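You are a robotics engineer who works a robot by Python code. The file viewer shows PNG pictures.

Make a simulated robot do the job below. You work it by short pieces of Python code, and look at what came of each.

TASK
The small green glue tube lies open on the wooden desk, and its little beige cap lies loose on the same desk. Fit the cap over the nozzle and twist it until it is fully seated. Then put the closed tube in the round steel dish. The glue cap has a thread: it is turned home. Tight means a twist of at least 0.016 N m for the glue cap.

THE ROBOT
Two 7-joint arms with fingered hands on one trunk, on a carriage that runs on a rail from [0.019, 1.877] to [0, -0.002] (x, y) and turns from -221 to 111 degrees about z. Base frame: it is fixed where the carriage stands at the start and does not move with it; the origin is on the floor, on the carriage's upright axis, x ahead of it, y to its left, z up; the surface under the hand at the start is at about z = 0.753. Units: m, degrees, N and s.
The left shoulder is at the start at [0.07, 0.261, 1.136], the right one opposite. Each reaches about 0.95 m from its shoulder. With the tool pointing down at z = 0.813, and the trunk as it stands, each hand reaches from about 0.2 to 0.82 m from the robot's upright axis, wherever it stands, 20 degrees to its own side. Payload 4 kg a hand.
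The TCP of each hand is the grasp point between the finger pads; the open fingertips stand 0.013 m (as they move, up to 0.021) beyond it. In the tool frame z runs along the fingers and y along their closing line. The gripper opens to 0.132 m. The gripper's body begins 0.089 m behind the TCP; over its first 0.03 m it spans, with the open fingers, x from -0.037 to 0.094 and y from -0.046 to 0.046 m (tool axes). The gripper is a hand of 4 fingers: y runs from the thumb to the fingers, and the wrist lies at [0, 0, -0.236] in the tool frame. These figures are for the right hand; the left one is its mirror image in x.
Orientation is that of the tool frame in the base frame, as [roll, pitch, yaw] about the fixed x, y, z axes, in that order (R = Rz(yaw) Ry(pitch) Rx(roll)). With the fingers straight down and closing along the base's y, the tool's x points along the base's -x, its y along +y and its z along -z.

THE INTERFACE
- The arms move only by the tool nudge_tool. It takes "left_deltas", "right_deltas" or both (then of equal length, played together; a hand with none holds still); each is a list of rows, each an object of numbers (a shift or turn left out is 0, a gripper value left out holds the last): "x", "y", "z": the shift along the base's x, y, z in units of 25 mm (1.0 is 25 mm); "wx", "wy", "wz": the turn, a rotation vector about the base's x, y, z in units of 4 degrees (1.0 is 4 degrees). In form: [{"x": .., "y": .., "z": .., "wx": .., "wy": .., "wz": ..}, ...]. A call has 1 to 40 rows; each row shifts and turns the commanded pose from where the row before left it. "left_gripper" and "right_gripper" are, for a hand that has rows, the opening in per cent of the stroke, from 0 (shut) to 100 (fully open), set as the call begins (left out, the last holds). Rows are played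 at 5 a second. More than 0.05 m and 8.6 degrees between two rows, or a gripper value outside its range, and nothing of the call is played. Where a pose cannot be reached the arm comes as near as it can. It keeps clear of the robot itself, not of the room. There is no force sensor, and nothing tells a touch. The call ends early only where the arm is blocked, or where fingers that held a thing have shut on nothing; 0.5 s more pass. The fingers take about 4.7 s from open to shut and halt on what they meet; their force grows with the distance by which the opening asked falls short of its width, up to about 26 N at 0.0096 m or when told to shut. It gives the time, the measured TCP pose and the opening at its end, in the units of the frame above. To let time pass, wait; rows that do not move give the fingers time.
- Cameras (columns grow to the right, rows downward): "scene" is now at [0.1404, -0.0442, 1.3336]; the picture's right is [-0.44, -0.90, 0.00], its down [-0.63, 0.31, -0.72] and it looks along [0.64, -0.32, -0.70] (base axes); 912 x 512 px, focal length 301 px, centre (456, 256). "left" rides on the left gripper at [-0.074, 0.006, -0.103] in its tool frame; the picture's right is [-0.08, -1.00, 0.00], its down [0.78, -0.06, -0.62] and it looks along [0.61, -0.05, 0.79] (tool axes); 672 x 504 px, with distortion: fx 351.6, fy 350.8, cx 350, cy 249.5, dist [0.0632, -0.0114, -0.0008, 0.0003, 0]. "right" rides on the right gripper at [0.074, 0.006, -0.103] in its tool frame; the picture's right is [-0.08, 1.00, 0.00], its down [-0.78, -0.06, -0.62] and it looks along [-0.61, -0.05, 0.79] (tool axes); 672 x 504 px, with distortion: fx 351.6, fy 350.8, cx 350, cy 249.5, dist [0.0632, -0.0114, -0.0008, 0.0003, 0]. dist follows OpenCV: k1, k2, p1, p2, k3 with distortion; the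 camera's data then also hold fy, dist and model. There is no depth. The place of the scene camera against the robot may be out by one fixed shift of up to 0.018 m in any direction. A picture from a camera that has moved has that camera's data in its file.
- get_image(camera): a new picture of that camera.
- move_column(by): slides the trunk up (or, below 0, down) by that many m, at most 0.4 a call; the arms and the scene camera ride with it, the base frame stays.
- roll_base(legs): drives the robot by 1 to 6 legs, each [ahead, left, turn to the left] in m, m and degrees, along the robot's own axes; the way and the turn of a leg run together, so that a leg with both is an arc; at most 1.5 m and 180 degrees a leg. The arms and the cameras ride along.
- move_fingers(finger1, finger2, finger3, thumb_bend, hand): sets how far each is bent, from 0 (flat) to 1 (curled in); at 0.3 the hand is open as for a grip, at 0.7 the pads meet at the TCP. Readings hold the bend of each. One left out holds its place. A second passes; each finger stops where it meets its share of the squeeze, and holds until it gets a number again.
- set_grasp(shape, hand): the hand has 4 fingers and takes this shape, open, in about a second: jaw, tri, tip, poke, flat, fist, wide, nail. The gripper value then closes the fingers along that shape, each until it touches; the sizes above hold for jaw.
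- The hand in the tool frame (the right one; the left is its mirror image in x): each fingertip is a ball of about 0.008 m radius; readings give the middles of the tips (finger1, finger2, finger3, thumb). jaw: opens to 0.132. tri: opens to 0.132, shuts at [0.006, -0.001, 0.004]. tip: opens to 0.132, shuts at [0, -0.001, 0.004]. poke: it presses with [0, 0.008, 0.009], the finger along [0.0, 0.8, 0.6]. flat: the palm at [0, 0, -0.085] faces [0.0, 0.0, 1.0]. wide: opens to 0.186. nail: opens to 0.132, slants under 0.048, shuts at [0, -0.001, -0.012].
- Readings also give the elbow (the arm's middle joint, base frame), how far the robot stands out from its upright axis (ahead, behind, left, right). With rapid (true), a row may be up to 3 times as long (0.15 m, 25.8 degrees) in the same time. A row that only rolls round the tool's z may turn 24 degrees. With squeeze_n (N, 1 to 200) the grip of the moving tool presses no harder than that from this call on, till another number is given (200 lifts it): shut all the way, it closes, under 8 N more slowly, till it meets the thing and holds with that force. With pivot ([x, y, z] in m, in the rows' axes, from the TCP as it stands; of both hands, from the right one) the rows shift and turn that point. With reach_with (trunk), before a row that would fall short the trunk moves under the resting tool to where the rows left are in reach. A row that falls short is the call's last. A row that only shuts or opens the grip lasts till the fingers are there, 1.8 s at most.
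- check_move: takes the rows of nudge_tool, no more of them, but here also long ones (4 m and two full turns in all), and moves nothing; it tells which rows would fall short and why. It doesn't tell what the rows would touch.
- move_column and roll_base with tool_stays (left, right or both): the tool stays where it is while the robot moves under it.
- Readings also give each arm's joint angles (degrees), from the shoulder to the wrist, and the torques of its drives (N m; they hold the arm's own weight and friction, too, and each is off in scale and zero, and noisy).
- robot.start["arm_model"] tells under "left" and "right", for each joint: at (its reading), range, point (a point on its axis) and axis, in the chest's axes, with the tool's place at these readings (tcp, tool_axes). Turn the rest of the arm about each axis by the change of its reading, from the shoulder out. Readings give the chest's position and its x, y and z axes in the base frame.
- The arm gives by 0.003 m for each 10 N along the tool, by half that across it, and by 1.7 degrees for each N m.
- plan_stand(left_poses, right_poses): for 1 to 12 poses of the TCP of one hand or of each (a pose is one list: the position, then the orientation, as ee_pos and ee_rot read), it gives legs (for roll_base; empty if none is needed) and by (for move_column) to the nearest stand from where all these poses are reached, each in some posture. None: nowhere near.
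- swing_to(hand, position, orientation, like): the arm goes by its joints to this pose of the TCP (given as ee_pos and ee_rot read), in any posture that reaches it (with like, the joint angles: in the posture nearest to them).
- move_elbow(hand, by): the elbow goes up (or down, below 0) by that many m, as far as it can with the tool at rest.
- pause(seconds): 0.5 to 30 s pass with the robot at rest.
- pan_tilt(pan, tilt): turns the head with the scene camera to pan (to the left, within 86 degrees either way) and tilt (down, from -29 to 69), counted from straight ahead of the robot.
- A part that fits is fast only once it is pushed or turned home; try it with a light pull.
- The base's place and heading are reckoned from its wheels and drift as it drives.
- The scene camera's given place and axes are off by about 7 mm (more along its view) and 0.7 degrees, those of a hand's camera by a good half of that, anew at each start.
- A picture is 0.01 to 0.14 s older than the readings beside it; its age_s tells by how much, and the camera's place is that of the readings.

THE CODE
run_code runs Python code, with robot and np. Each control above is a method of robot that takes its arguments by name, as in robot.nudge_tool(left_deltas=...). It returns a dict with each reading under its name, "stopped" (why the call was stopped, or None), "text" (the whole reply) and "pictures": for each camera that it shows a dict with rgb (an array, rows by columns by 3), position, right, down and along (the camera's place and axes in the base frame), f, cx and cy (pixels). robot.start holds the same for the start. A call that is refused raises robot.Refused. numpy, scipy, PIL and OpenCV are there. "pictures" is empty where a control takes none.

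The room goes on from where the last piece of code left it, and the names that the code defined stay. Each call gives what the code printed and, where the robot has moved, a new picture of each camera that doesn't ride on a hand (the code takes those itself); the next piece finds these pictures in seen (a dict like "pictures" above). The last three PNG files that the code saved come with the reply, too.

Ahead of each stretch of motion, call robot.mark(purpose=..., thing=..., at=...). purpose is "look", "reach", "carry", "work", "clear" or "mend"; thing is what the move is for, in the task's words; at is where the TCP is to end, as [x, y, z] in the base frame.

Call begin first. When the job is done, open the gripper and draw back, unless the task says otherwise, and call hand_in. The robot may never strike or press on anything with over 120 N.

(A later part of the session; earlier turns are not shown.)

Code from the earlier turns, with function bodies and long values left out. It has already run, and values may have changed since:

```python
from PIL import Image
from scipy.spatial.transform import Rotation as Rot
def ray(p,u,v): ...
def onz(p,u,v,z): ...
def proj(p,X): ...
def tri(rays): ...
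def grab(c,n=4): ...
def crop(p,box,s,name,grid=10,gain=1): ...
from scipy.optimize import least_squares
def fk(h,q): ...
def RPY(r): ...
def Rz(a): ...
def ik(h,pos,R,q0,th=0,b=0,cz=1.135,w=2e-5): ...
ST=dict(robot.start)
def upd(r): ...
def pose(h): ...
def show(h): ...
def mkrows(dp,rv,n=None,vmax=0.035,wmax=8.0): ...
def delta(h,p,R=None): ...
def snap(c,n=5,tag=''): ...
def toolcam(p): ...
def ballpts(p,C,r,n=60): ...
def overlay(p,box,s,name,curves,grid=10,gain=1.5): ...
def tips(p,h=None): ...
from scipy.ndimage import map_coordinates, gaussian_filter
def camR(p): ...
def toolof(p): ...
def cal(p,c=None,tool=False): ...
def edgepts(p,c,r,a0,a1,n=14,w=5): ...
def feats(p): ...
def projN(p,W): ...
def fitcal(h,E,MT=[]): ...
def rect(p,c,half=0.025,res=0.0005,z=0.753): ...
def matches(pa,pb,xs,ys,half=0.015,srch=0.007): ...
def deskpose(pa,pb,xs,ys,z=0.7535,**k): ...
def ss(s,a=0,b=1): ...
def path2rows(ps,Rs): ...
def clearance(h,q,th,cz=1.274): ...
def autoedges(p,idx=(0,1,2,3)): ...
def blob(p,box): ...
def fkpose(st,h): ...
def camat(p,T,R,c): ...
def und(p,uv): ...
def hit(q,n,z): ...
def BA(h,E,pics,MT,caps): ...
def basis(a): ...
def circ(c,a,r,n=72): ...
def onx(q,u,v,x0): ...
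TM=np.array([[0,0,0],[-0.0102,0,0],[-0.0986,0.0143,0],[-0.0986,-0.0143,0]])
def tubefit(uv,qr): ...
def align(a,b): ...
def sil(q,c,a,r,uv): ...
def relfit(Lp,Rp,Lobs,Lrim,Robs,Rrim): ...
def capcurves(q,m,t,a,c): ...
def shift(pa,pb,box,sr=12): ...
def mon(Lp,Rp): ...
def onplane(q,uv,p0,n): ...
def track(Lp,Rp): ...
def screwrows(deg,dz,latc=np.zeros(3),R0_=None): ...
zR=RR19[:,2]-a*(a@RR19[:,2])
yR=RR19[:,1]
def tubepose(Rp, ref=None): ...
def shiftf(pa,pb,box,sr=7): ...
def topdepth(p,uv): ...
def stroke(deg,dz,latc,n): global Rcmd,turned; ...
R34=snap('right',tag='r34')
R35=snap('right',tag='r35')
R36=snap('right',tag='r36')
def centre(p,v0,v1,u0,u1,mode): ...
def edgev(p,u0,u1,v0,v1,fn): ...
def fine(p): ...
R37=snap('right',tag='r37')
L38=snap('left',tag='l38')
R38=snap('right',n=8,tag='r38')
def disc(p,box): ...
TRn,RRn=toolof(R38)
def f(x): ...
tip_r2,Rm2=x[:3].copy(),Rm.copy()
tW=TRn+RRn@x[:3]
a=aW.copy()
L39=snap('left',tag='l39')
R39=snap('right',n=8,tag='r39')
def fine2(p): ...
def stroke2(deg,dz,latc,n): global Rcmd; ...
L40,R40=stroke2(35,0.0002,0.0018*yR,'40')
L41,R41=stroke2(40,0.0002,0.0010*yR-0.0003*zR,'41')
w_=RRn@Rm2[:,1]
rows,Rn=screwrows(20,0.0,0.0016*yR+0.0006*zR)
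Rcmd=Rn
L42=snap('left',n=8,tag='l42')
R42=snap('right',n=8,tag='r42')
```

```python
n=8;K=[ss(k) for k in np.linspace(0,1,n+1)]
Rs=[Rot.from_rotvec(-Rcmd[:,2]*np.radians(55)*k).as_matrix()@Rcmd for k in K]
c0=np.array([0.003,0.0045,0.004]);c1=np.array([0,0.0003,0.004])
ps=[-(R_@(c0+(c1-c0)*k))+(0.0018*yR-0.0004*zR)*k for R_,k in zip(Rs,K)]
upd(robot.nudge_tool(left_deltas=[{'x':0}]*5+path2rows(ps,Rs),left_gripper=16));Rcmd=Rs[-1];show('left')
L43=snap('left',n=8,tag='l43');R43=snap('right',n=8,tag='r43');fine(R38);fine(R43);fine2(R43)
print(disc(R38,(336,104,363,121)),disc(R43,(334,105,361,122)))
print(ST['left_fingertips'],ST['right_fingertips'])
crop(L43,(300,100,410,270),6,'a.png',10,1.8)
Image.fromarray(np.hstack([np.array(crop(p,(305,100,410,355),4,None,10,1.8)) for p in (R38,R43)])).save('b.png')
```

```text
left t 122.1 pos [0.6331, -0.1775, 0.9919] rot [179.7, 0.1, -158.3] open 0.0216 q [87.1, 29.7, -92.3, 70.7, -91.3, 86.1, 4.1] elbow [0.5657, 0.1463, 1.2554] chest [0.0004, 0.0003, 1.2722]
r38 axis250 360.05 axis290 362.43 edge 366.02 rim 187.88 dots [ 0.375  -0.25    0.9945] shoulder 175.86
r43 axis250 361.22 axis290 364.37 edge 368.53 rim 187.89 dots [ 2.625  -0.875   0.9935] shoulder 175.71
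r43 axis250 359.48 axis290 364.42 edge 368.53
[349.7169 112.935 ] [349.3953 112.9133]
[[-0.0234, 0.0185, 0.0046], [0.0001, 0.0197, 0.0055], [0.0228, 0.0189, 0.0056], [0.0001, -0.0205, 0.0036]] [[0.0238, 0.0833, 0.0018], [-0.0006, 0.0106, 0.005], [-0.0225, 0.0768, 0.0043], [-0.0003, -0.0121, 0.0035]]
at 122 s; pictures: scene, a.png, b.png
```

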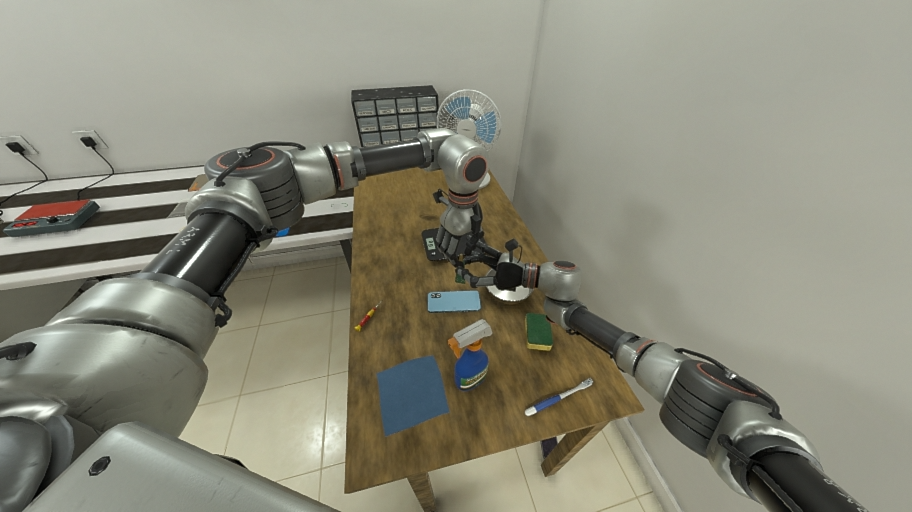

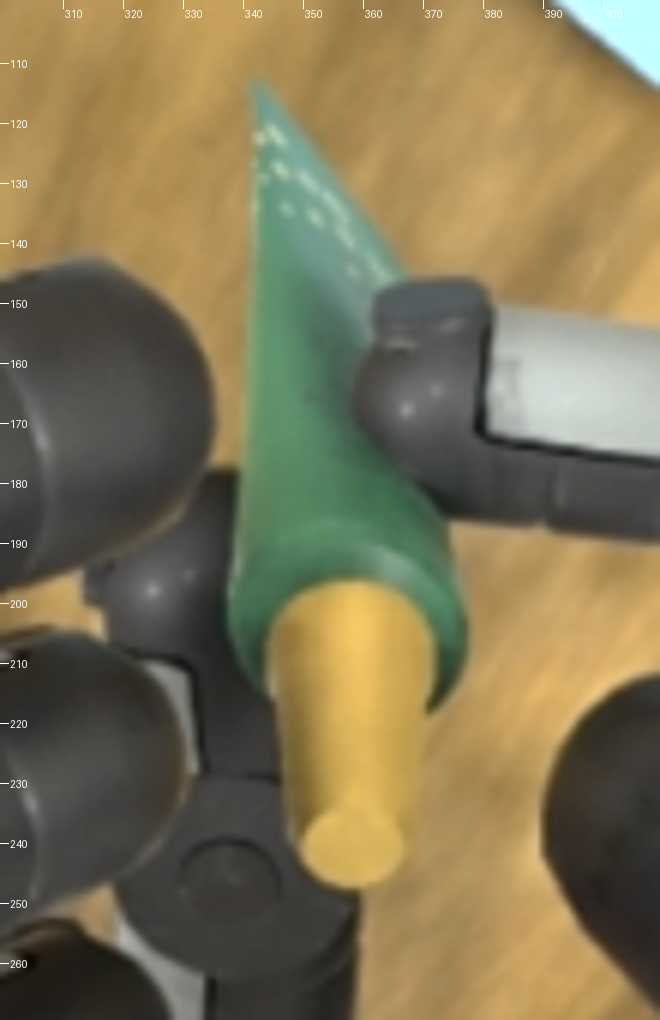

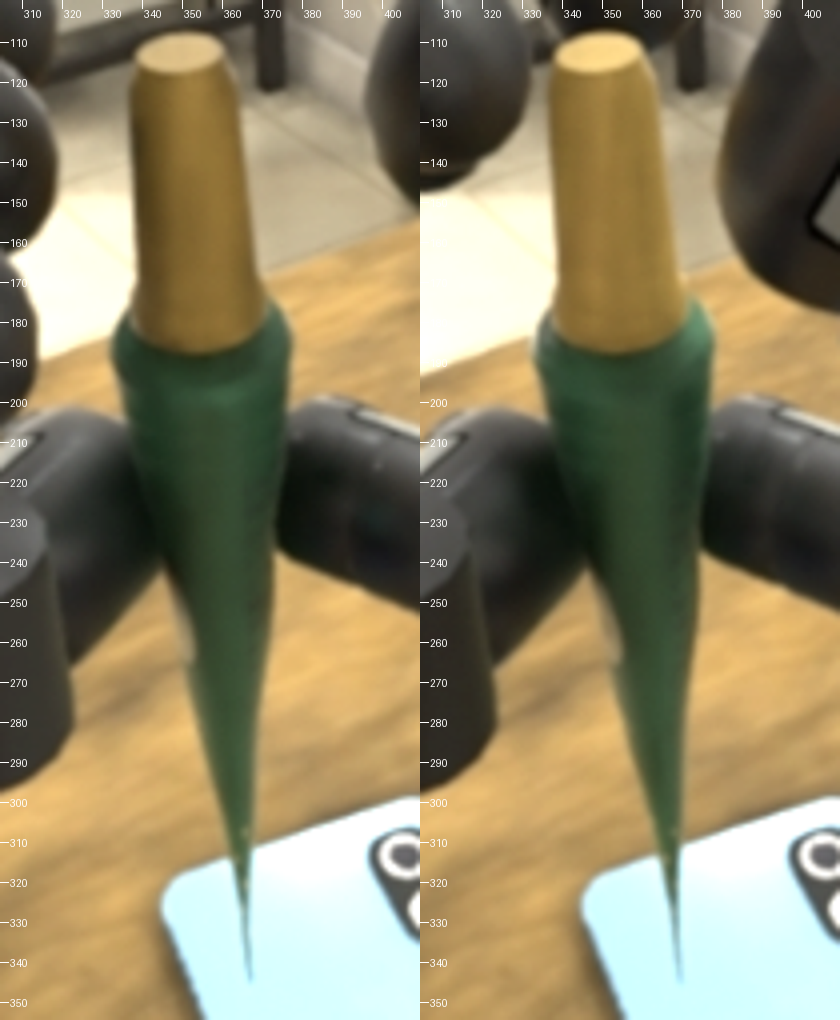

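```python
upd(robot.nudge_tool(left_deltas=mkrows(Rcmd@np.array([-0.0007,0.0003,0.0015]),[0,0,0],n=2),left_gripper=13))
L44=snap('left',n=8,tag='l44')
upd(robot.nudge_tool(left_deltas=[{'x':0}],left_gripper=0,squeeze_n=24));show('left')
L45=snap('left',n=8,tag='l45');R45=snap('right',n=8,tag='r45');fine2(R43);fine2(R45)
print(ST['left_fingertips'],ST['right_fingertips']);print(ST['left_joint torques'],ST['right_joint torques'])
Image.fromarray(np.hstack([np.array(crop(p,(300,100,410,270),5,None,10,1.8)) for p in (L44,L45)])).save('a.png')
Image.fromarray(np.hstack([np.array(crop(p,(305,100,410,355),4,None,10,1.8)) for p in (R43,R45)])).save('b.png')
```

```text
left t 124.8 pos [0.6366, -0.1761, 0.9886] rot [179.5, 0.1, -158.5] open 0.0 q [86.9, 29.5, -92.3, 70.1, -91.3, 86.0, 3.4] elbow [0.5652, 0.1436, 1.2524] chest [0.0004, 0.0002, 1.2722]
r43 axis250 359.48 axis290 364.42 edge 368.53
r45 axis250 362.0 axis290 371.2 edge 380.44
[[-0.0229, -0.0038, 0.0003], [-0.0007, 0.0144, 0.0069], [0.0227, -0.0028, 0.0005], [-0.0002, -0.0034, 0.0019]] [[0.0236, 0.0848, 0.0011], [-0.0006, 0.0106, 0.005], [-0.0225, 0.0768, 0.0043], [-0.0003, -0.0121, 0.0035]]
[24.36, -0.11, 7.92, -1.33, 1.25, -0.11, 0.25] [22.28, -2.03, 5.85, 2.71, 1.03, 0.08, -0.11]
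at 125 s; pictures: scene, a.png, b.png
```

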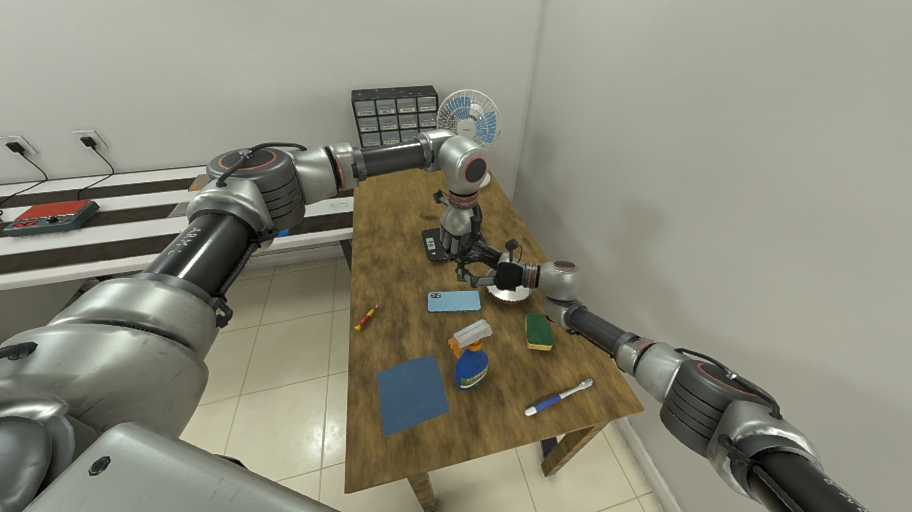

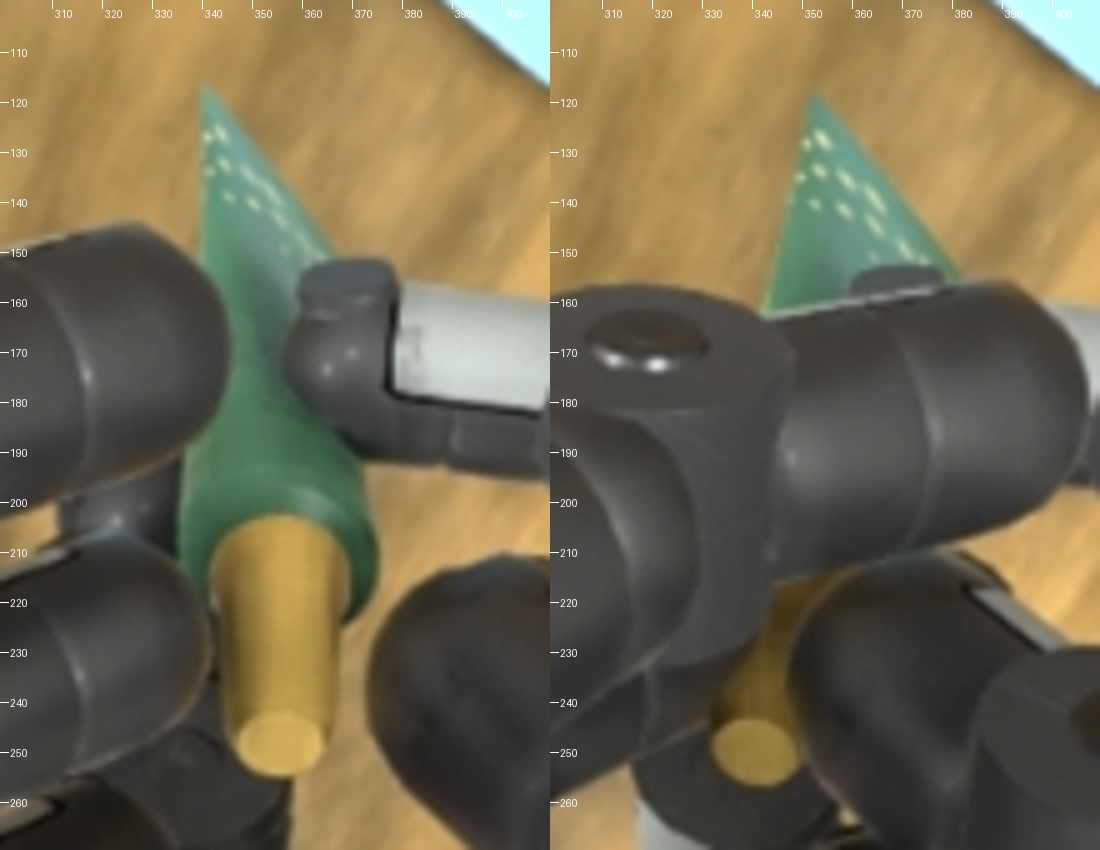

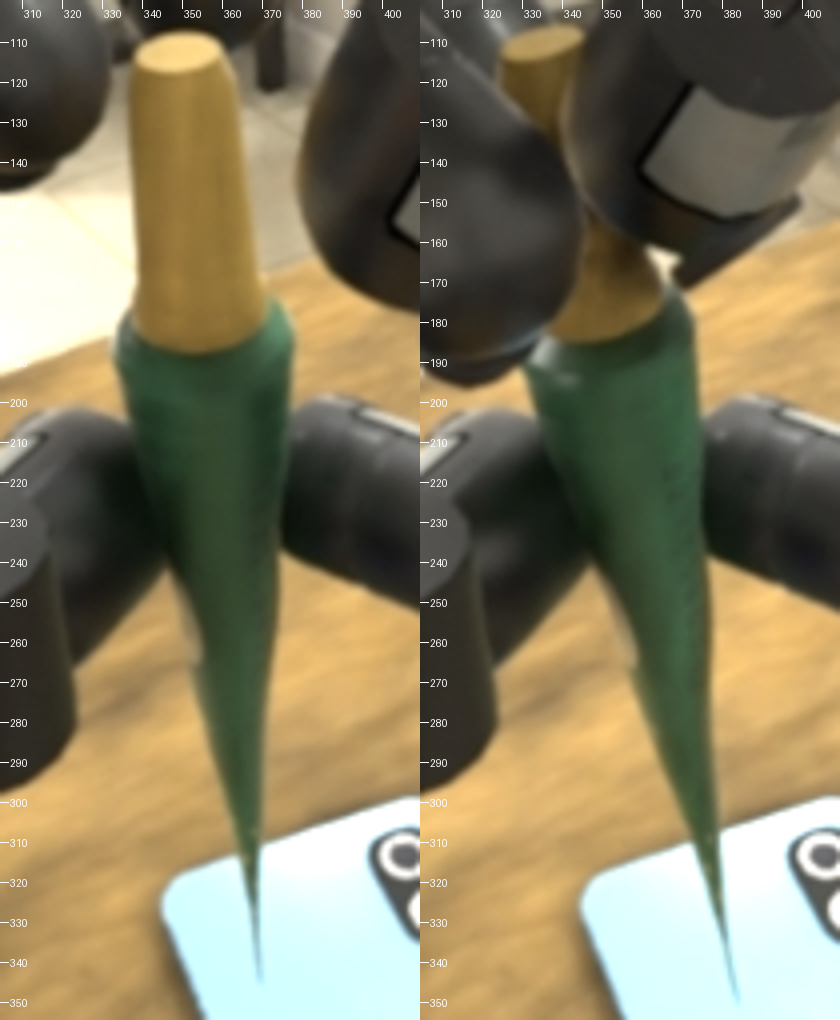

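```python
capmid=np.array([0.0,0.006,0.004])
rows,Rn=screwrows(22,0.0)
upd(robot.nudge_tool(left_deltas=mkrows(Rcmd@np.array([0,-0.0042,0]),[0,0,0],n=2)+rows));Rcmd=Rn;show('left')
L46=snap('left',n=8,tag='l46');R46=snap('right',n=8,tag='r46');fine2(R43);fine2(R46)
print(ST['left_fingertips'],ST['right_fingertips']);print(ST['left_joint torques'],ST['right_joint torques'])
Image.fromarray(np.hstack([np.array(crop(p,(300,100,410,270),5,None,10,1.8)) for p in (L45,L46)])).save('a.png')
Image.fromarray(np.hstack([np.array(crop(p,(305,100,410,355),4,None,10,1.8)) for p in (R43,R46)])).save('b.png')
```

```text
left t 126.5 pos [0.6352, -0.1814, 0.9906] rot [179.4, 0.1, 179.5] open 0.0 q [86.9, 28.9, -92.3, 69.7, -91.5, 86.0, -18.1] elbow [0.5677, 0.1398, 1.2514] chest [0.0004, 0.0001, 1.2722]
r43 axis250 359.48 axis290 364.42 edge 368.53
r46 axis250 360.3 axis290 368.01 edge 374.31
[[-0.0235, -0.0005, 0.0019], [0.0002, 0.0121, 0.0071], [0.0232, 0.0022, 0.0033], [0.0004, -0.0073, 0.0032]] [[0.0236, 0.0848, 0.0011], [-0.0006, 0.0106, 0.005], [-0.0225, 0.0768, 0.0043], [-0.0003, -0.0121, 0.0035]]
[23.92, -0.36, 8.25, -1.37, 1.16, -0.15, 0.27] [23.33, -2.81, 7.46, 2.87, 1.18, 0.24, -0.06]
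at 127 s; pictures: scene, a.png, b.png
```

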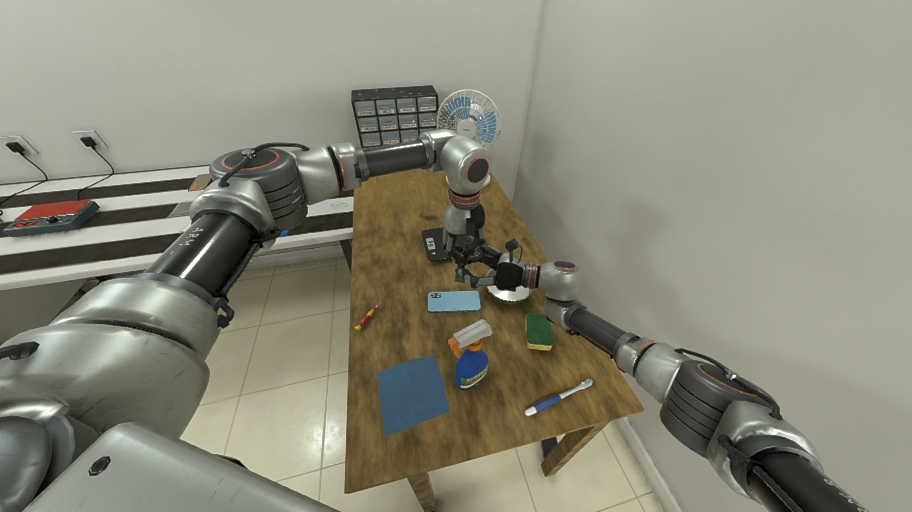

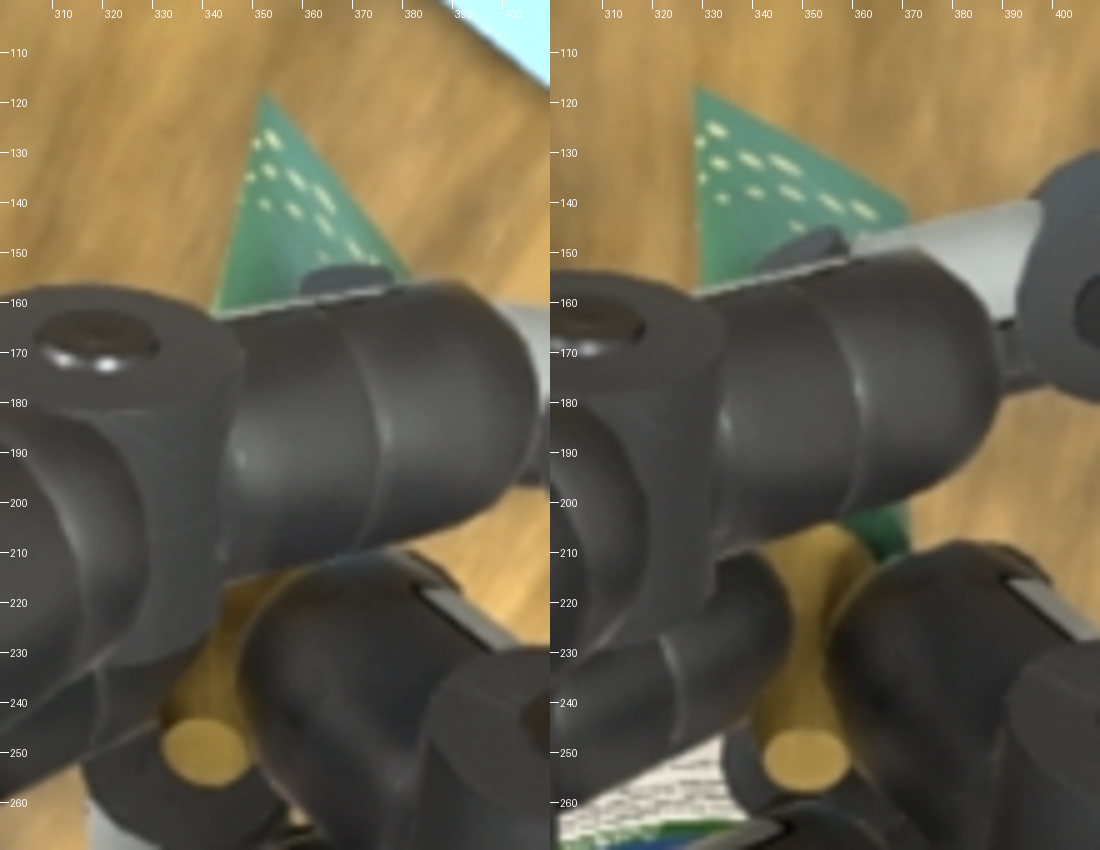

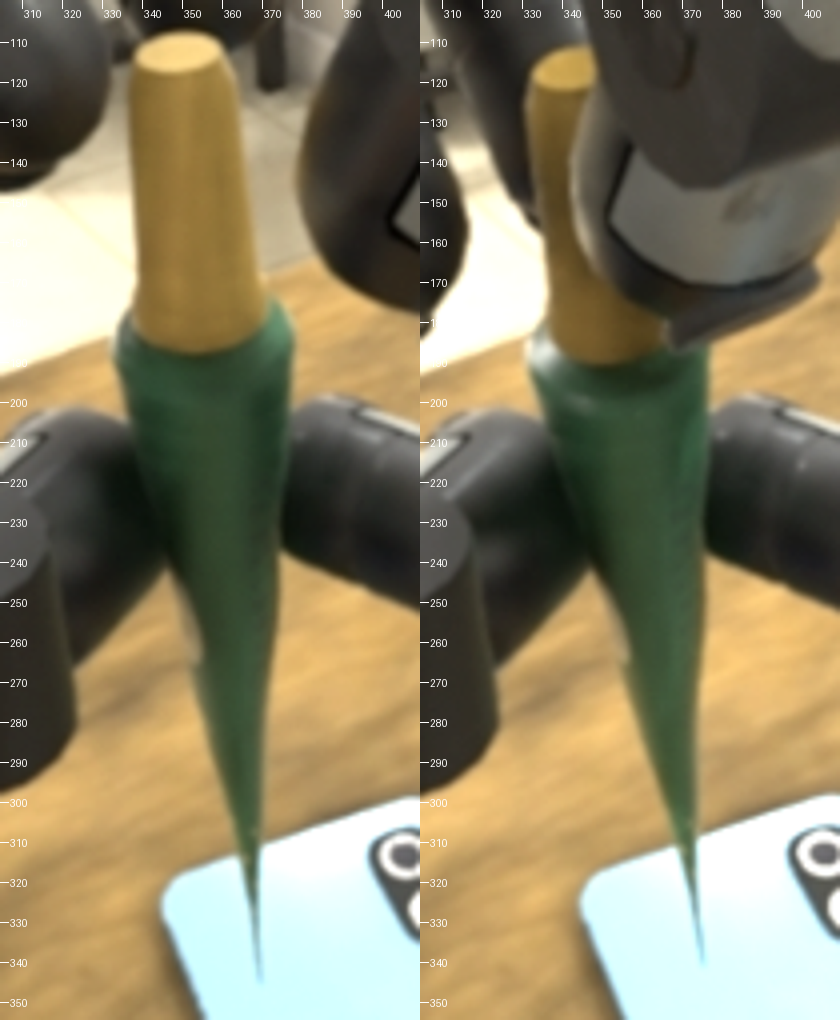

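```python
def linepts(p,A_,B_,n=12):
    A_,B_=np.array(A_,float),np.array(B_,float);d=(B_-A_)/np.linalg.norm(B_-A_);nn=np.array([-d[1],d[0]])
    im=p['rgb'].astype(float);g=im[...,0]-im[...,1];out=[]
    for k in np.linspace(0.12,0.88,n):
        s=np.arange(-3,3.01,0.1);P_=A_+(B_-A_)*k+s[:,None]*nn;pr=map_coordinates(g,[P_[:,1],P_[:,0]],order=1)
        mid=(pr[:5].mean()+pr[-5:].mean())/2;out.append(P_[np.argmin(np.abs(pr-mid))])
    return np.array(out)
def twistfit(Lp,Rp,A_,B_,ltop,rtop,rcorner):
    ql,qr=cal(Lp),cal(Rp);TRn,RRn=toolof(Rp);lp=linepts(Lp,A_,B_)
    def f(x):
        q=dict(ql);q['position']=ql['position']+x[6:9]
        Rl=Rot.from_rotvec(x[3:6]).as_matrix()@Rm2;Rm=RRn@Rl;t_=TRn+RRn@(x[:3]+0.0363*Rl[:,0]);a_=Rm[:,0];W=TM@Rm.T+t_;top=t_+0.006*a_
        e=projN(q,W[2:]);d=(e[0]-e[1])/np.linalg.norm(e[0]-e[1]);nn=np.array([-d[1],d[0]])
        r=[((lp-e[1])@nn-x[9])*2,e[1]-A_,projN(q,[top])[0]-ltop,(projN(qr,[W[2]])[0]-rcorner)*[1,.4]]
        if rtop is not None:r.append(projN(qr,[top])[0]-rtop)
        return np.r_[np.concatenate(r)/0.5,(x[:3]-[0,0,0.0029])/0.0004,x[6:9]/0.004,x[9]/0.5]
    s=least_squares(f,np.r_[0,0,0.0029,np.zeros(7)],x_scale=[1e-3]*3+[1e-2]*3+[1e-3]*3+[1]);print(Lp['tag'],'twist,pitch,yaw',np.degrees(s.x[3:6]).round(2),'cost',round(s.cost,1))
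twistfit(L43,R43,(342,112),(367,144.5),(358.3,240.3),(349.4,112.9),(369.7,346))
twistfit(L44,R43,(340.7,116.3),(366.3,151.3),(355.7,248.3),(349.4,112.9),(369.7,346))
twistfit(L45,R45,(352.3,117.3),(382,155.5),(340.7,250),(335,110.5),(384,351))
twistfit(L46,R46,(328.3,116.5),(370.8,139.8),(350.7,251.5),(343.5,116.3),(375.5,341.5))
twistfit(L40,R40,(343.3,111.7),(364,147),(344.5,242),(344,111.7),(372,347.5))
twistfit(L41,R41,(324.6,119.7),(366,134.2),(349.5,247),None,(373,343))
```

```text
l43 twist,pitch,yaw [ 0.19 -0.04 -0.66] cost 1.7
l44 twist,pitch,yaw [ 0.04 -0.02 -0.68] cost 2.8
l45 twist,pitch,yaw [ 2.1  -3.77 -6.26] cost 3.5
l46 twist,pitch,yaw [ 0.49  2.2  -3.1 ] cost 2.4
l40 twist,pitch,yaw [-1.92 -1.3  -2.15] cost 2.1
l41 twist,pitch,yaw [-2.61  1.64 -2.74] cost 1.2
at 127 s; pictures: none, as the robot has not moved
```

```python
capmid=np.array([0.0005,0.003,0.004])
rows,Rn=screwrows(18,0.0,0.0014*yR+0.0012*zR)
upd(robot.nudge_tool(left_deltas=rows));Rcmd=Rn;show('left')
L47=snap('left',n=8,tag='l47');R47=snap('right',n=8,tag='r47');fine2(R43);fine2(R47)
print(ST['left_fingertips'],ST['right_fingertips']);print(ST['left_joint torques'],ST['right_joint torques'])
Image.fromarray(np.hstack([np.array(crop(p,(300,100,410,270),5,None,10,1.8)) for p in (L46,L47)])).save('a.png')
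Image.fromarray(np.hstack([np.array(crop(p,(305,100,410,355),4,None,10,1.8)) for p in (R46,R47)])).save('b.png')
```

```text
left t 127.8 pos [0.635, -0.1814, 0.9897] rot [179.4, -0.3, 161.6] open 0.0 q [86.8, 28.9, -92.1, 69.3, -91.3, 86.2, -36.5] elbow [0.5677, 0.1398, 1.2514] chest [0.0004, 0.0001, 1.2722]
r43 axis250 359.48 axis290 364.42 edge 368.53
r47 axis250 360.76 axis290 369.74 edge 377.5
[[-0.023, 0.001, 0.0017], [0.0, 0.0092, 0.0061], [0.0232, 0.0022, 0.0033], [0.0002, -0.0057, 0.0032]] [[0.0236, 0.0848, 0.0011], [-0.0006, 0.0106, 0.005], [-0.0225, 0.0768, 0.0043], [-0.0003, -0.0121, 0.0035]]
[24.66, -0.04, 8.13, -1.82, 1.24, 0.27, 0.3] [24.14, -2.28, 7.16, 2.64, 1.36, 0.17, -0.14]
at 128 s; pictures: scene, a.png, b.png
```

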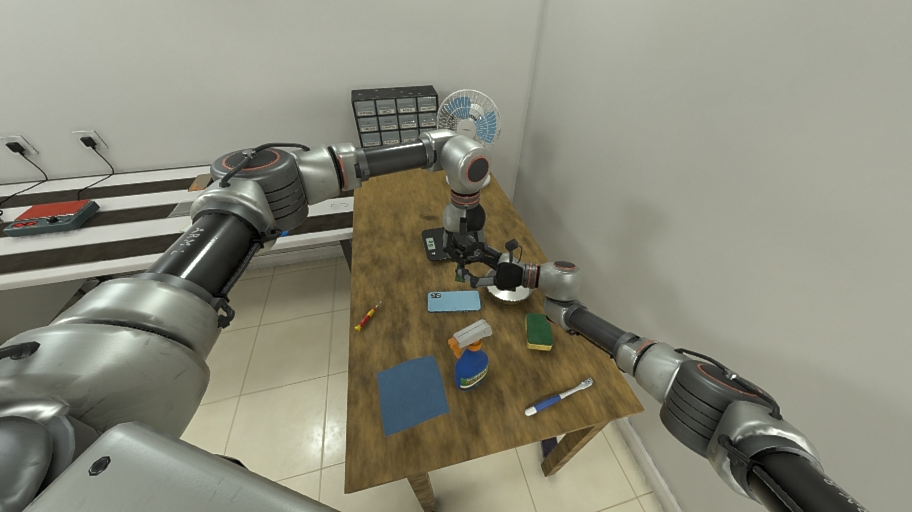

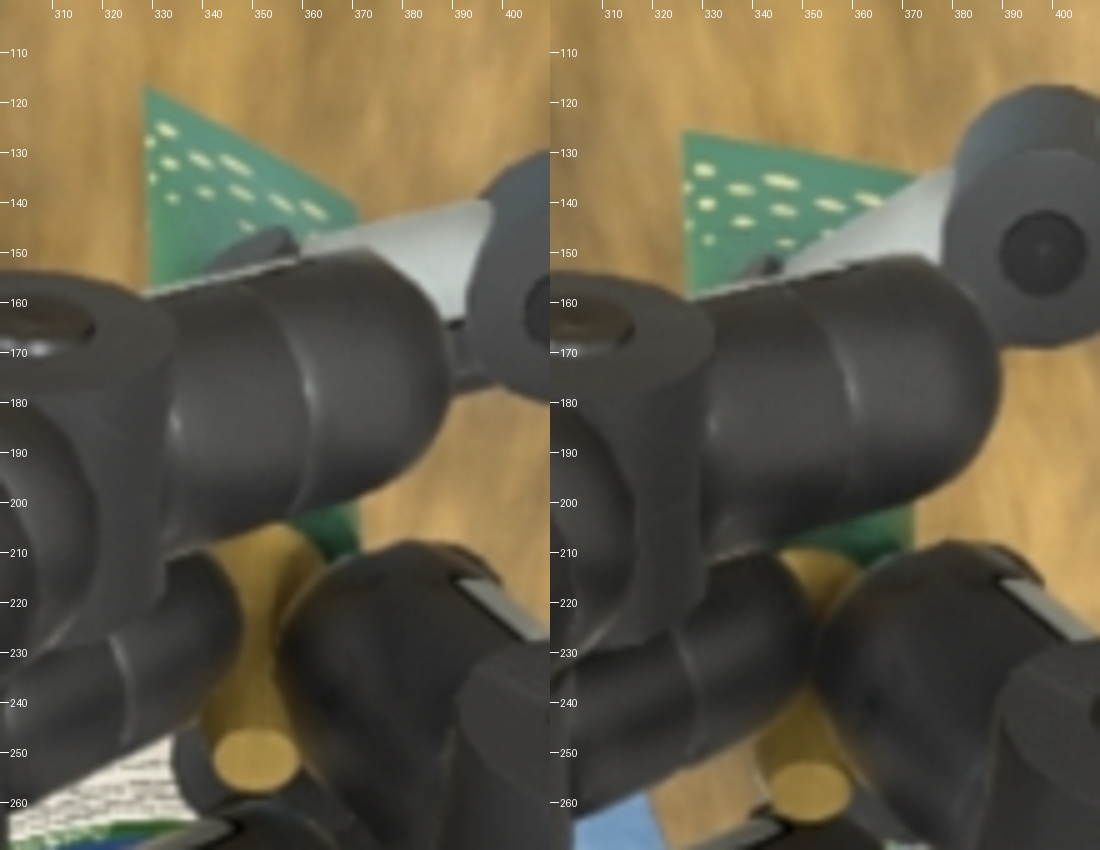

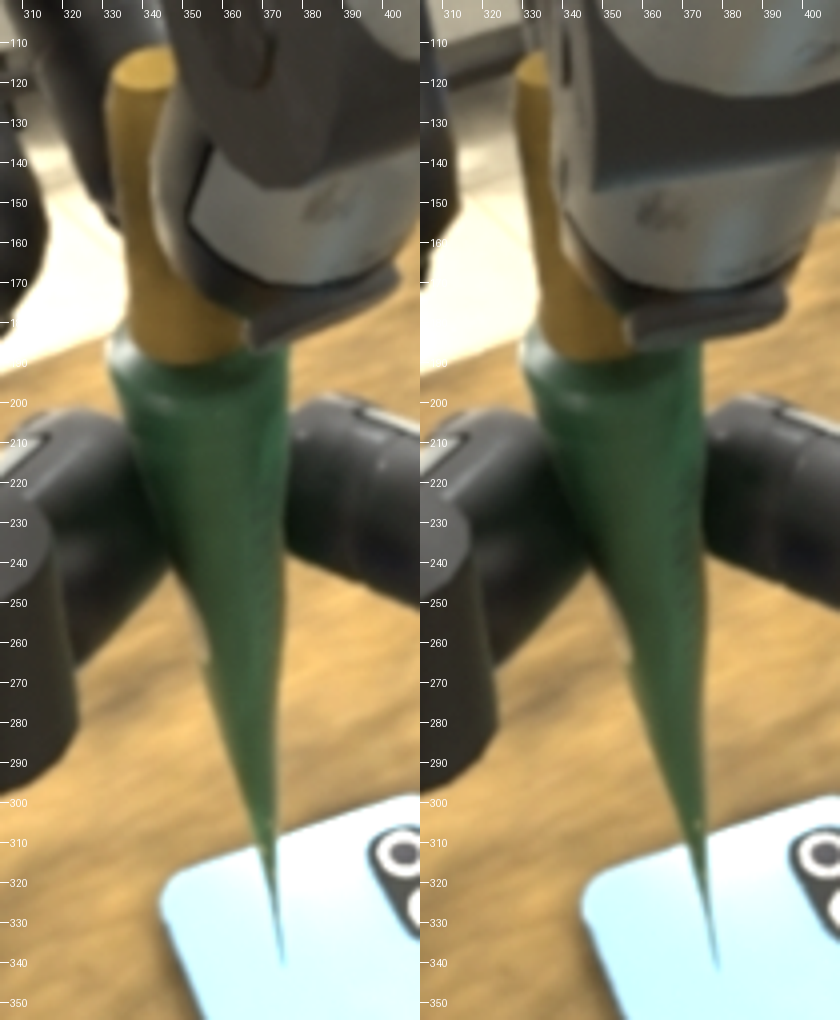

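```python
twistfit(L47,R47,(326.2,125.3),(373,134.7),(351.7,258),None,(379.3,343))
def handfit(Lp,Rp,ltop,rtop,edges,name):
    ql,qr=cal(Lp),cal(Rp);TL_,RL_=toolof(Lp);TR_,RR_=toolof(Rp);ft=np.array(Lp['st']['left_fingertips']);ft[:,0]=[-.023,0,.023,0]
    top0=TR_+RR_@(tip_r2+0.006*Rm2[:,0])
    def f(x):
        q=dict(ql);q['position']=ql['position']+x[:3];top=top0+x[3:6]
        r=[projN(q,[top])[0]-ltop,projN(qr,[top])[0]-rtop]
        for i,pts in edges:
            C=TL_+RL_@ft[i]+x[:3];r.append([(np.linalg.norm(np.cross(C-ray(qr,*uv)[0],ray(qr,*uv)[1]))-(0.0091 if i==3 else 0.0077))/0.001 for uv in pts])
        return np.r_[np.concatenate(r)/0.5,x[:3]/0.004,x[3:6]/0.001]
    s=least_squares(f,np.zeros(6),x_scale=1e-3);x=s.x;Cv=np.linalg.inv(s.jac.T@s.jac);J=np.c_[-RL_.T,RL_.T]
    print(name,'shift',x*1e3,'cap top in left tool',RL_.T@(top0+x[3:]-TL_-x[:3])*1e3,'+-',np.sqrt(np.diag(J@Cv@J.T))*1e3,'cost',s.cost)
    overlay(Rp,(260,80,450,215),5,name,[(ballpts(qr,TL_+RL_@ft[i]+x[:3],0.0091 if i==3 else 0.0077),'red') for i in range(4)]+[(np.array(p),'cyan') for i,p in edges],10,1.8)
handfit(L38,R38,(356.6,240),(349.5,112.8),[(1,[(315,124),(319,140),(316,153)]),(3,[(399.5,106),(395.3,126),(399,141),(408,151)]),(2,[(308,166),(313.5,178),(314,192)])],'a.png')
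handfit(L43,R43,(358.3,240.3),(349.4,112.9),[(1,[(329,103),(332.5,119),(329,133),(320,141)]),(3,[(382,124),(378.3,145),(382,162),(393,173.5)])],'b.png')
Image.fromarray(np.hstack([L47['rgb'],R47['rgb']])).save('c.png')
```

```text
l47 twist,pitch,yaw [ 0.4   1.82 -4.99] cost 1.0
a.png shift [-0.438   2.1723  0.272   0.6093  1.0876 -0.4403] cap top in left tool [ 0.0054  1.4751 -1.0991] +- [0.2778 0.1422 0.3215] cost 6.263901215337984
b.png shift [-0.3273  1.4349 -0.5016  0.3574  0.5497 -0.2207] cap top in left tool [ 0.5297  0.8911 -0.5011] +- [0.2414 0.1615 0.2905] cost 7.4691819949641625
at 128 s; pictures: a.png, b.png, c.png
```

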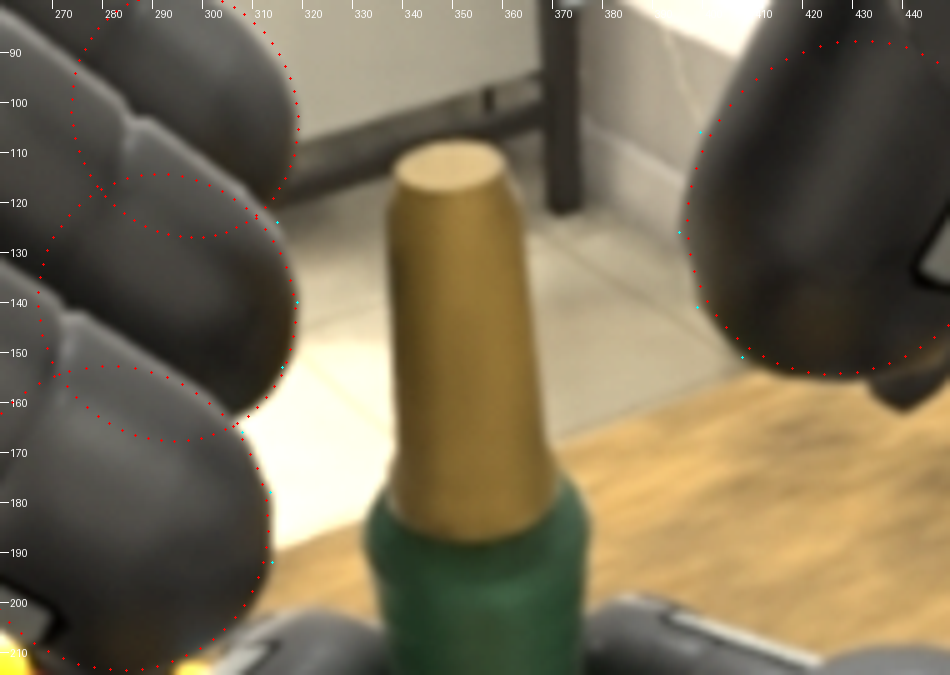

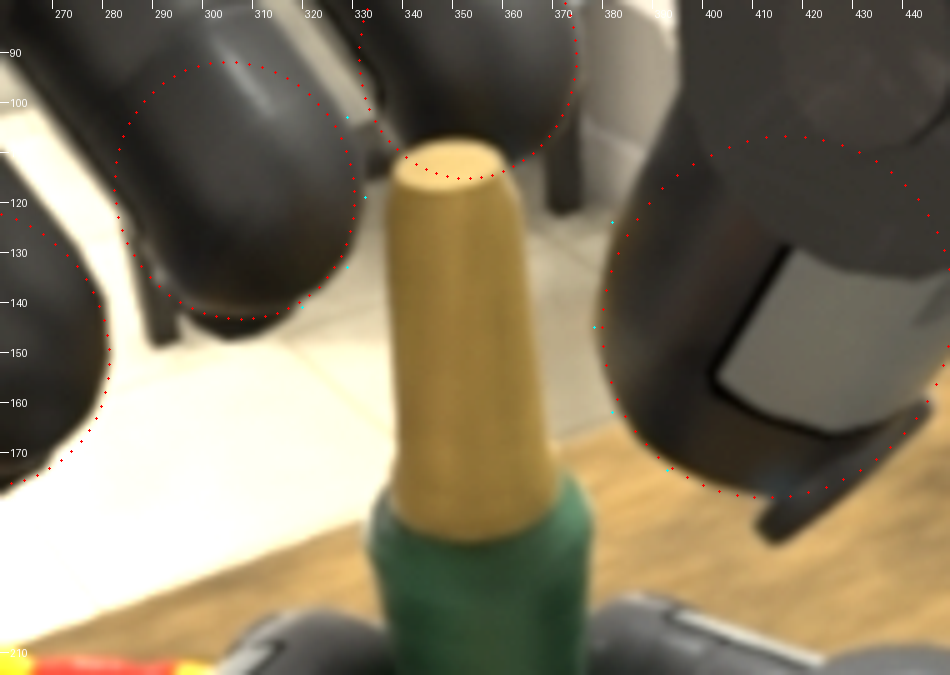

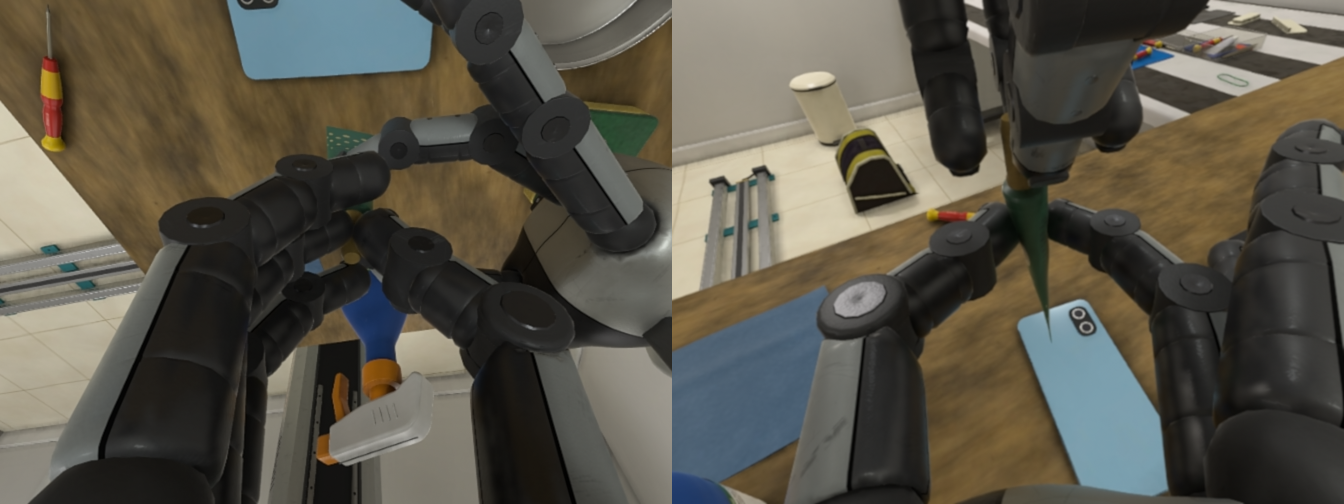

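```python
R46c=Rot.from_rotvec(a*np.radians(18)).as_matrix()@Rcmd;R43c=Rot.from_rotvec(a*np.radians(22)).as_matrix()@R46c
off=R43c@np.array([-0.0007,0.0003-0.0042,0.0015])+(R43c-R46c)@np.array([0,0.006,0.004])+(R46c-Rcmd)@np.array([0.0005,0.003,0.004])+0.0014*yR+0.0012*zR
dp=-off+R43c@np.array([0.0007,-0.0003,0.0025]);print(dp)
n=7;K=[ss(k) for k in np.linspace(0,1,n+1)]
Rs=[Rot.from_rotvec(a*np.radians(40)*k).as_matrix()@Rcmd for k in K]
upd(robot.nudge_tool(left_deltas=[{'x':0}]*6+path2rows([dp*k for k in K],Rs),left_gripper=14));Rcmd=Rs[-1];show('left')
L48=snap('left',n=8,tag='l48');R48=snap('right',n=8,tag='r48');fine(R43);fine(R48)
print(disc(R48,(335,104,362,121)))
print(ST['left_fingertips'],ST['right_fingertips'])
crop(L48,(300,100,410,270),6,'a.png',10,1.8);crop(R48,(280,80,430,215),7,'b.png',10,1.8);crop(R48,(330,200,400,360),5,'c.png',10,1.5);
```

```text
[-0.0012  0.0029 -0.001 ]
left t 131.6 pos [0.6324, -0.1779, 0.9874] rot [179.8, 0.0, -158.1] open 0.02 q [86.3, 29.7, -91.5, 70.7, -92.0, 86.1, 4.3] elbow [0.5647, 0.146, 1.25] chest [0.0005, 0.0004, 1.2722]
r43 axis250 361.22 axis290 364.37 edge 368.53 rim 187.89 dots [ 2.625  -0.875   0.9935] shoulder 175.71
r48 axis250 362.15 axis290 366.06 edge 370.97 rim 187.85 dots [ 3.     -1.9375  0.4614] shoulder 175.89
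[348.66   113.0323]
[[-0.0225, 0.0168, 0.0047], [0.0003, 0.0172, 0.0053], [0.0236, 0.0173, 0.0045], [0.0, -0.0183, 0.0029]] [[0.0236, 0.0848, 0.0011], [-0.0006, 0.0106, 0.005], [-0.0225, 0.0768, 0.0043], [-0.0003, -0.0121, 0.0035]]
at 132 s; pictures: scene, a.png, b.png, c.png
```

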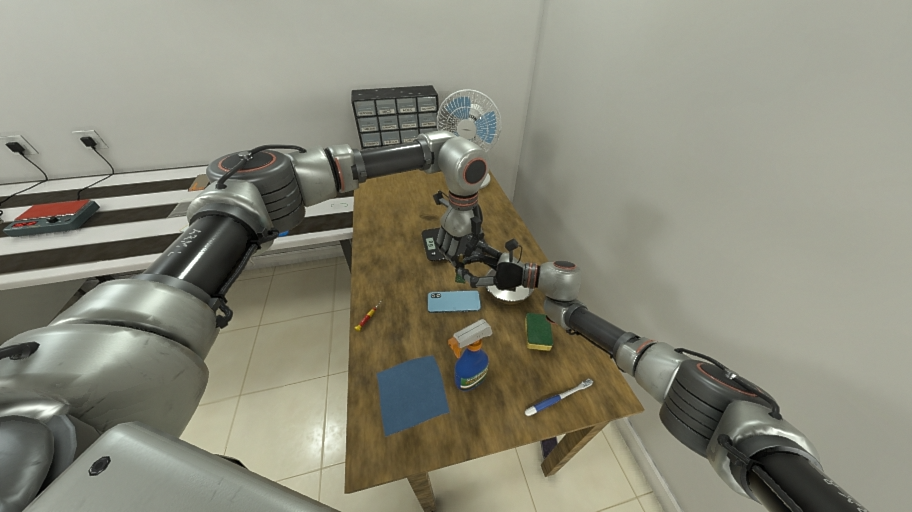

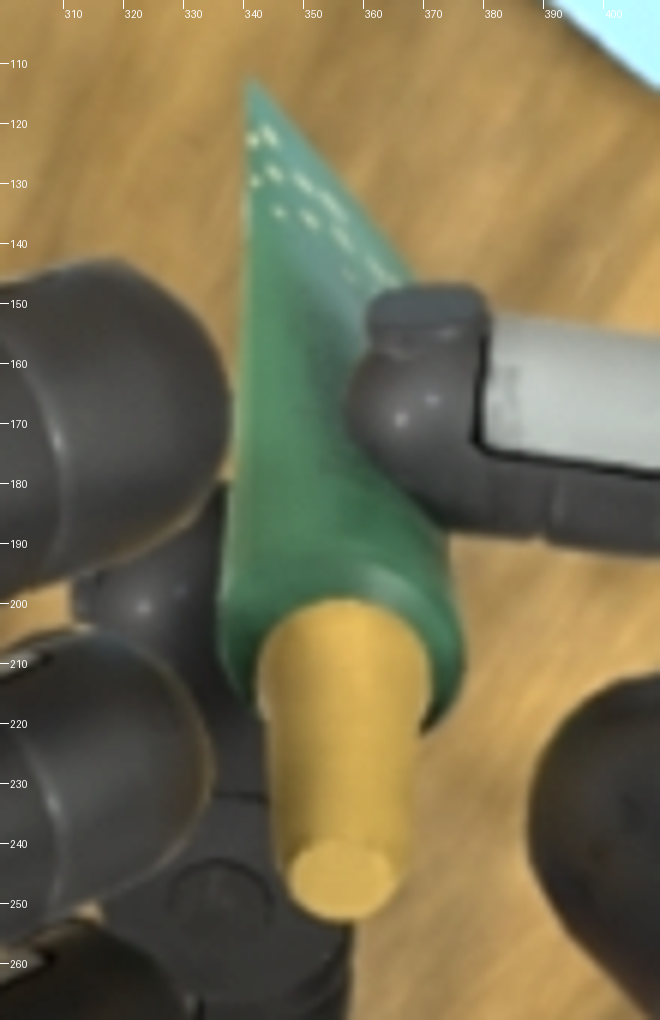

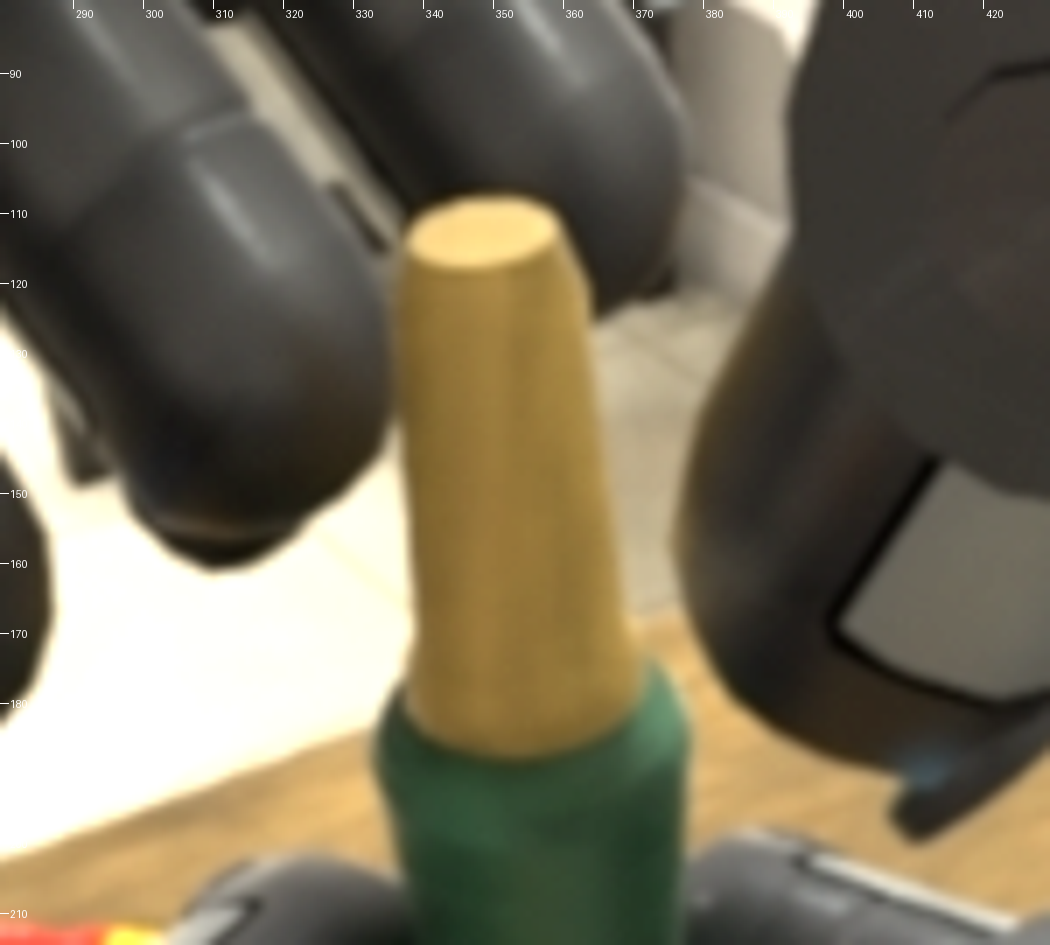

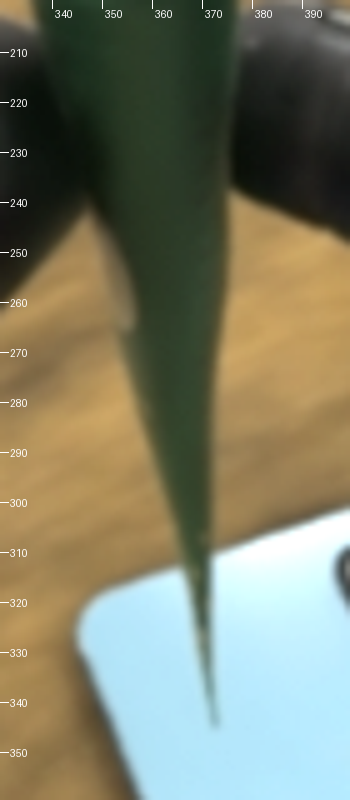

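```python
handfit(L48,R48,(356.5,246),(348.6,113),[(1,[(333,119),(335.7,137),(333,146),(324,154)]),(3,[(379,140),(375.6,158),(378,173),(385,182.5),(396,188)])],'a.png')
twistfit(L48,R48,(341,111.5),(368,146.3),(356.5,246),(348.6,113),(372.8,346))
```

```text
a.png shift [-1.7534  0.118  -0.3164 -0.3007 -0.1216  0.1695] cap top in left tool [-0.0293  1.5744 -4.5351] +- [0.2231 0.1567 0.2619] cost 1.6556517619401416
l48 twist,pitch,yaw [ 2.24  0.03 -1.51] cost 3.4
at 132 s; pictures: a.png
```

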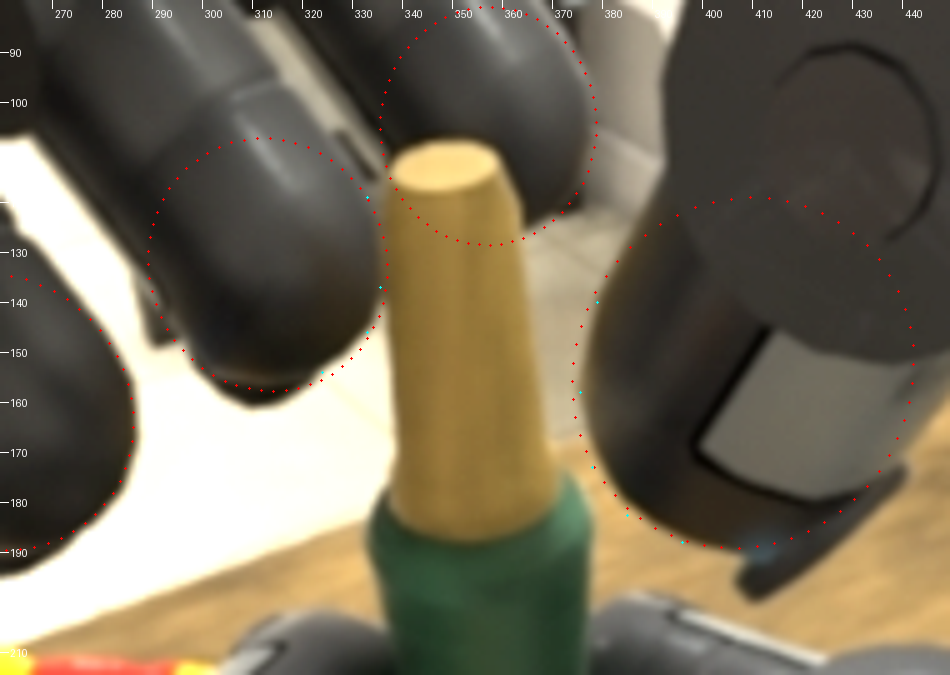

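```python
upd(robot.nudge_tool(left_deltas=[{'x':0}],left_gripper=0,squeeze_n=20))
L49=snap('left',n=8,tag='l49');R49=snap('right',n=8,tag='r49');print(ST['left_fingertips'])
ft=np.array(ST['left_fingertips']);yc=(ft[1,1]+ft[3,1])/2+0.0007;print(yc)
capmid=np.array([0.0,yc,0.004])
rows,Rn=screwrows(14,0.0)
upd(robot.nudge_tool(left_deltas=mkrows(Rcmd@np.array([0,-0.8*(yc-0.0016),0]),[0,0,0],n=1)+rows));Rcmd=Rn;show('left')
L50=snap('left',n=8,tag='l50');R50=snap('right',n=8,tag='r50');fine2(R48);fine2(R50)
print(ST['left_fingertips'],ST['right_fingertips']);print(ST['left_joint torques'],ST['right_joint torques'])
Image.fromarray(np.hstack([np.array(crop(p,(300,100,410,270),5,None,10,1.8)) for p in (L49,L50)])).save('a.png')
Image.fromarray(np.hstack([np.array(crop(p,(305,100,410,355),4,None,10,1.8)) for p in (R48,R49,R50)])).save('b.png')
```

```text
[[-0.0235, -0.0026, 0.001], [0.0002, 0.0131, 0.0062], [0.0228, -0.0029, -0.0001], [-0.0001, -0.0071, 0.0009]]
0.0037
left t 134.4 pos [0.634, -0.1794, 0.9882] rot [179.2, 0.0, -172.1] open 0.0 q [86.4, 29.2, -91.6, 70.0, -92.0, 86.5, -9.9] elbow [0.5648, 0.1437, 1.2528] chest [0.0004, 0.0002, 1.2722]
r48 axis250 360.06 axis290 366.2 edge 371.0
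r50 axis250 358.89 axis290 364.03 edge 368.48
[[-0.0229, -0.0024, 0.0009], [0.0002, 0.0131, 0.0062], [0.0233, -0.0035, 0.0013], [0.0001, -0.0064, 0.0025]] [[0.023, 0.0858, 0.0008], [-0.0006, 0.0106, 0.005], [-0.0225, 0.0768, 0.0043], [0.0003, -0.0127, 0.0035]]
[25.22, -0.34, 9.03, -1.79, 0.78, -0.47, 0.38] [21.68, -3.3, 6.54, 3.32, 0.69, 0.53, -0.2]
at 134 s; pictures: scene, a.png, b.png
```

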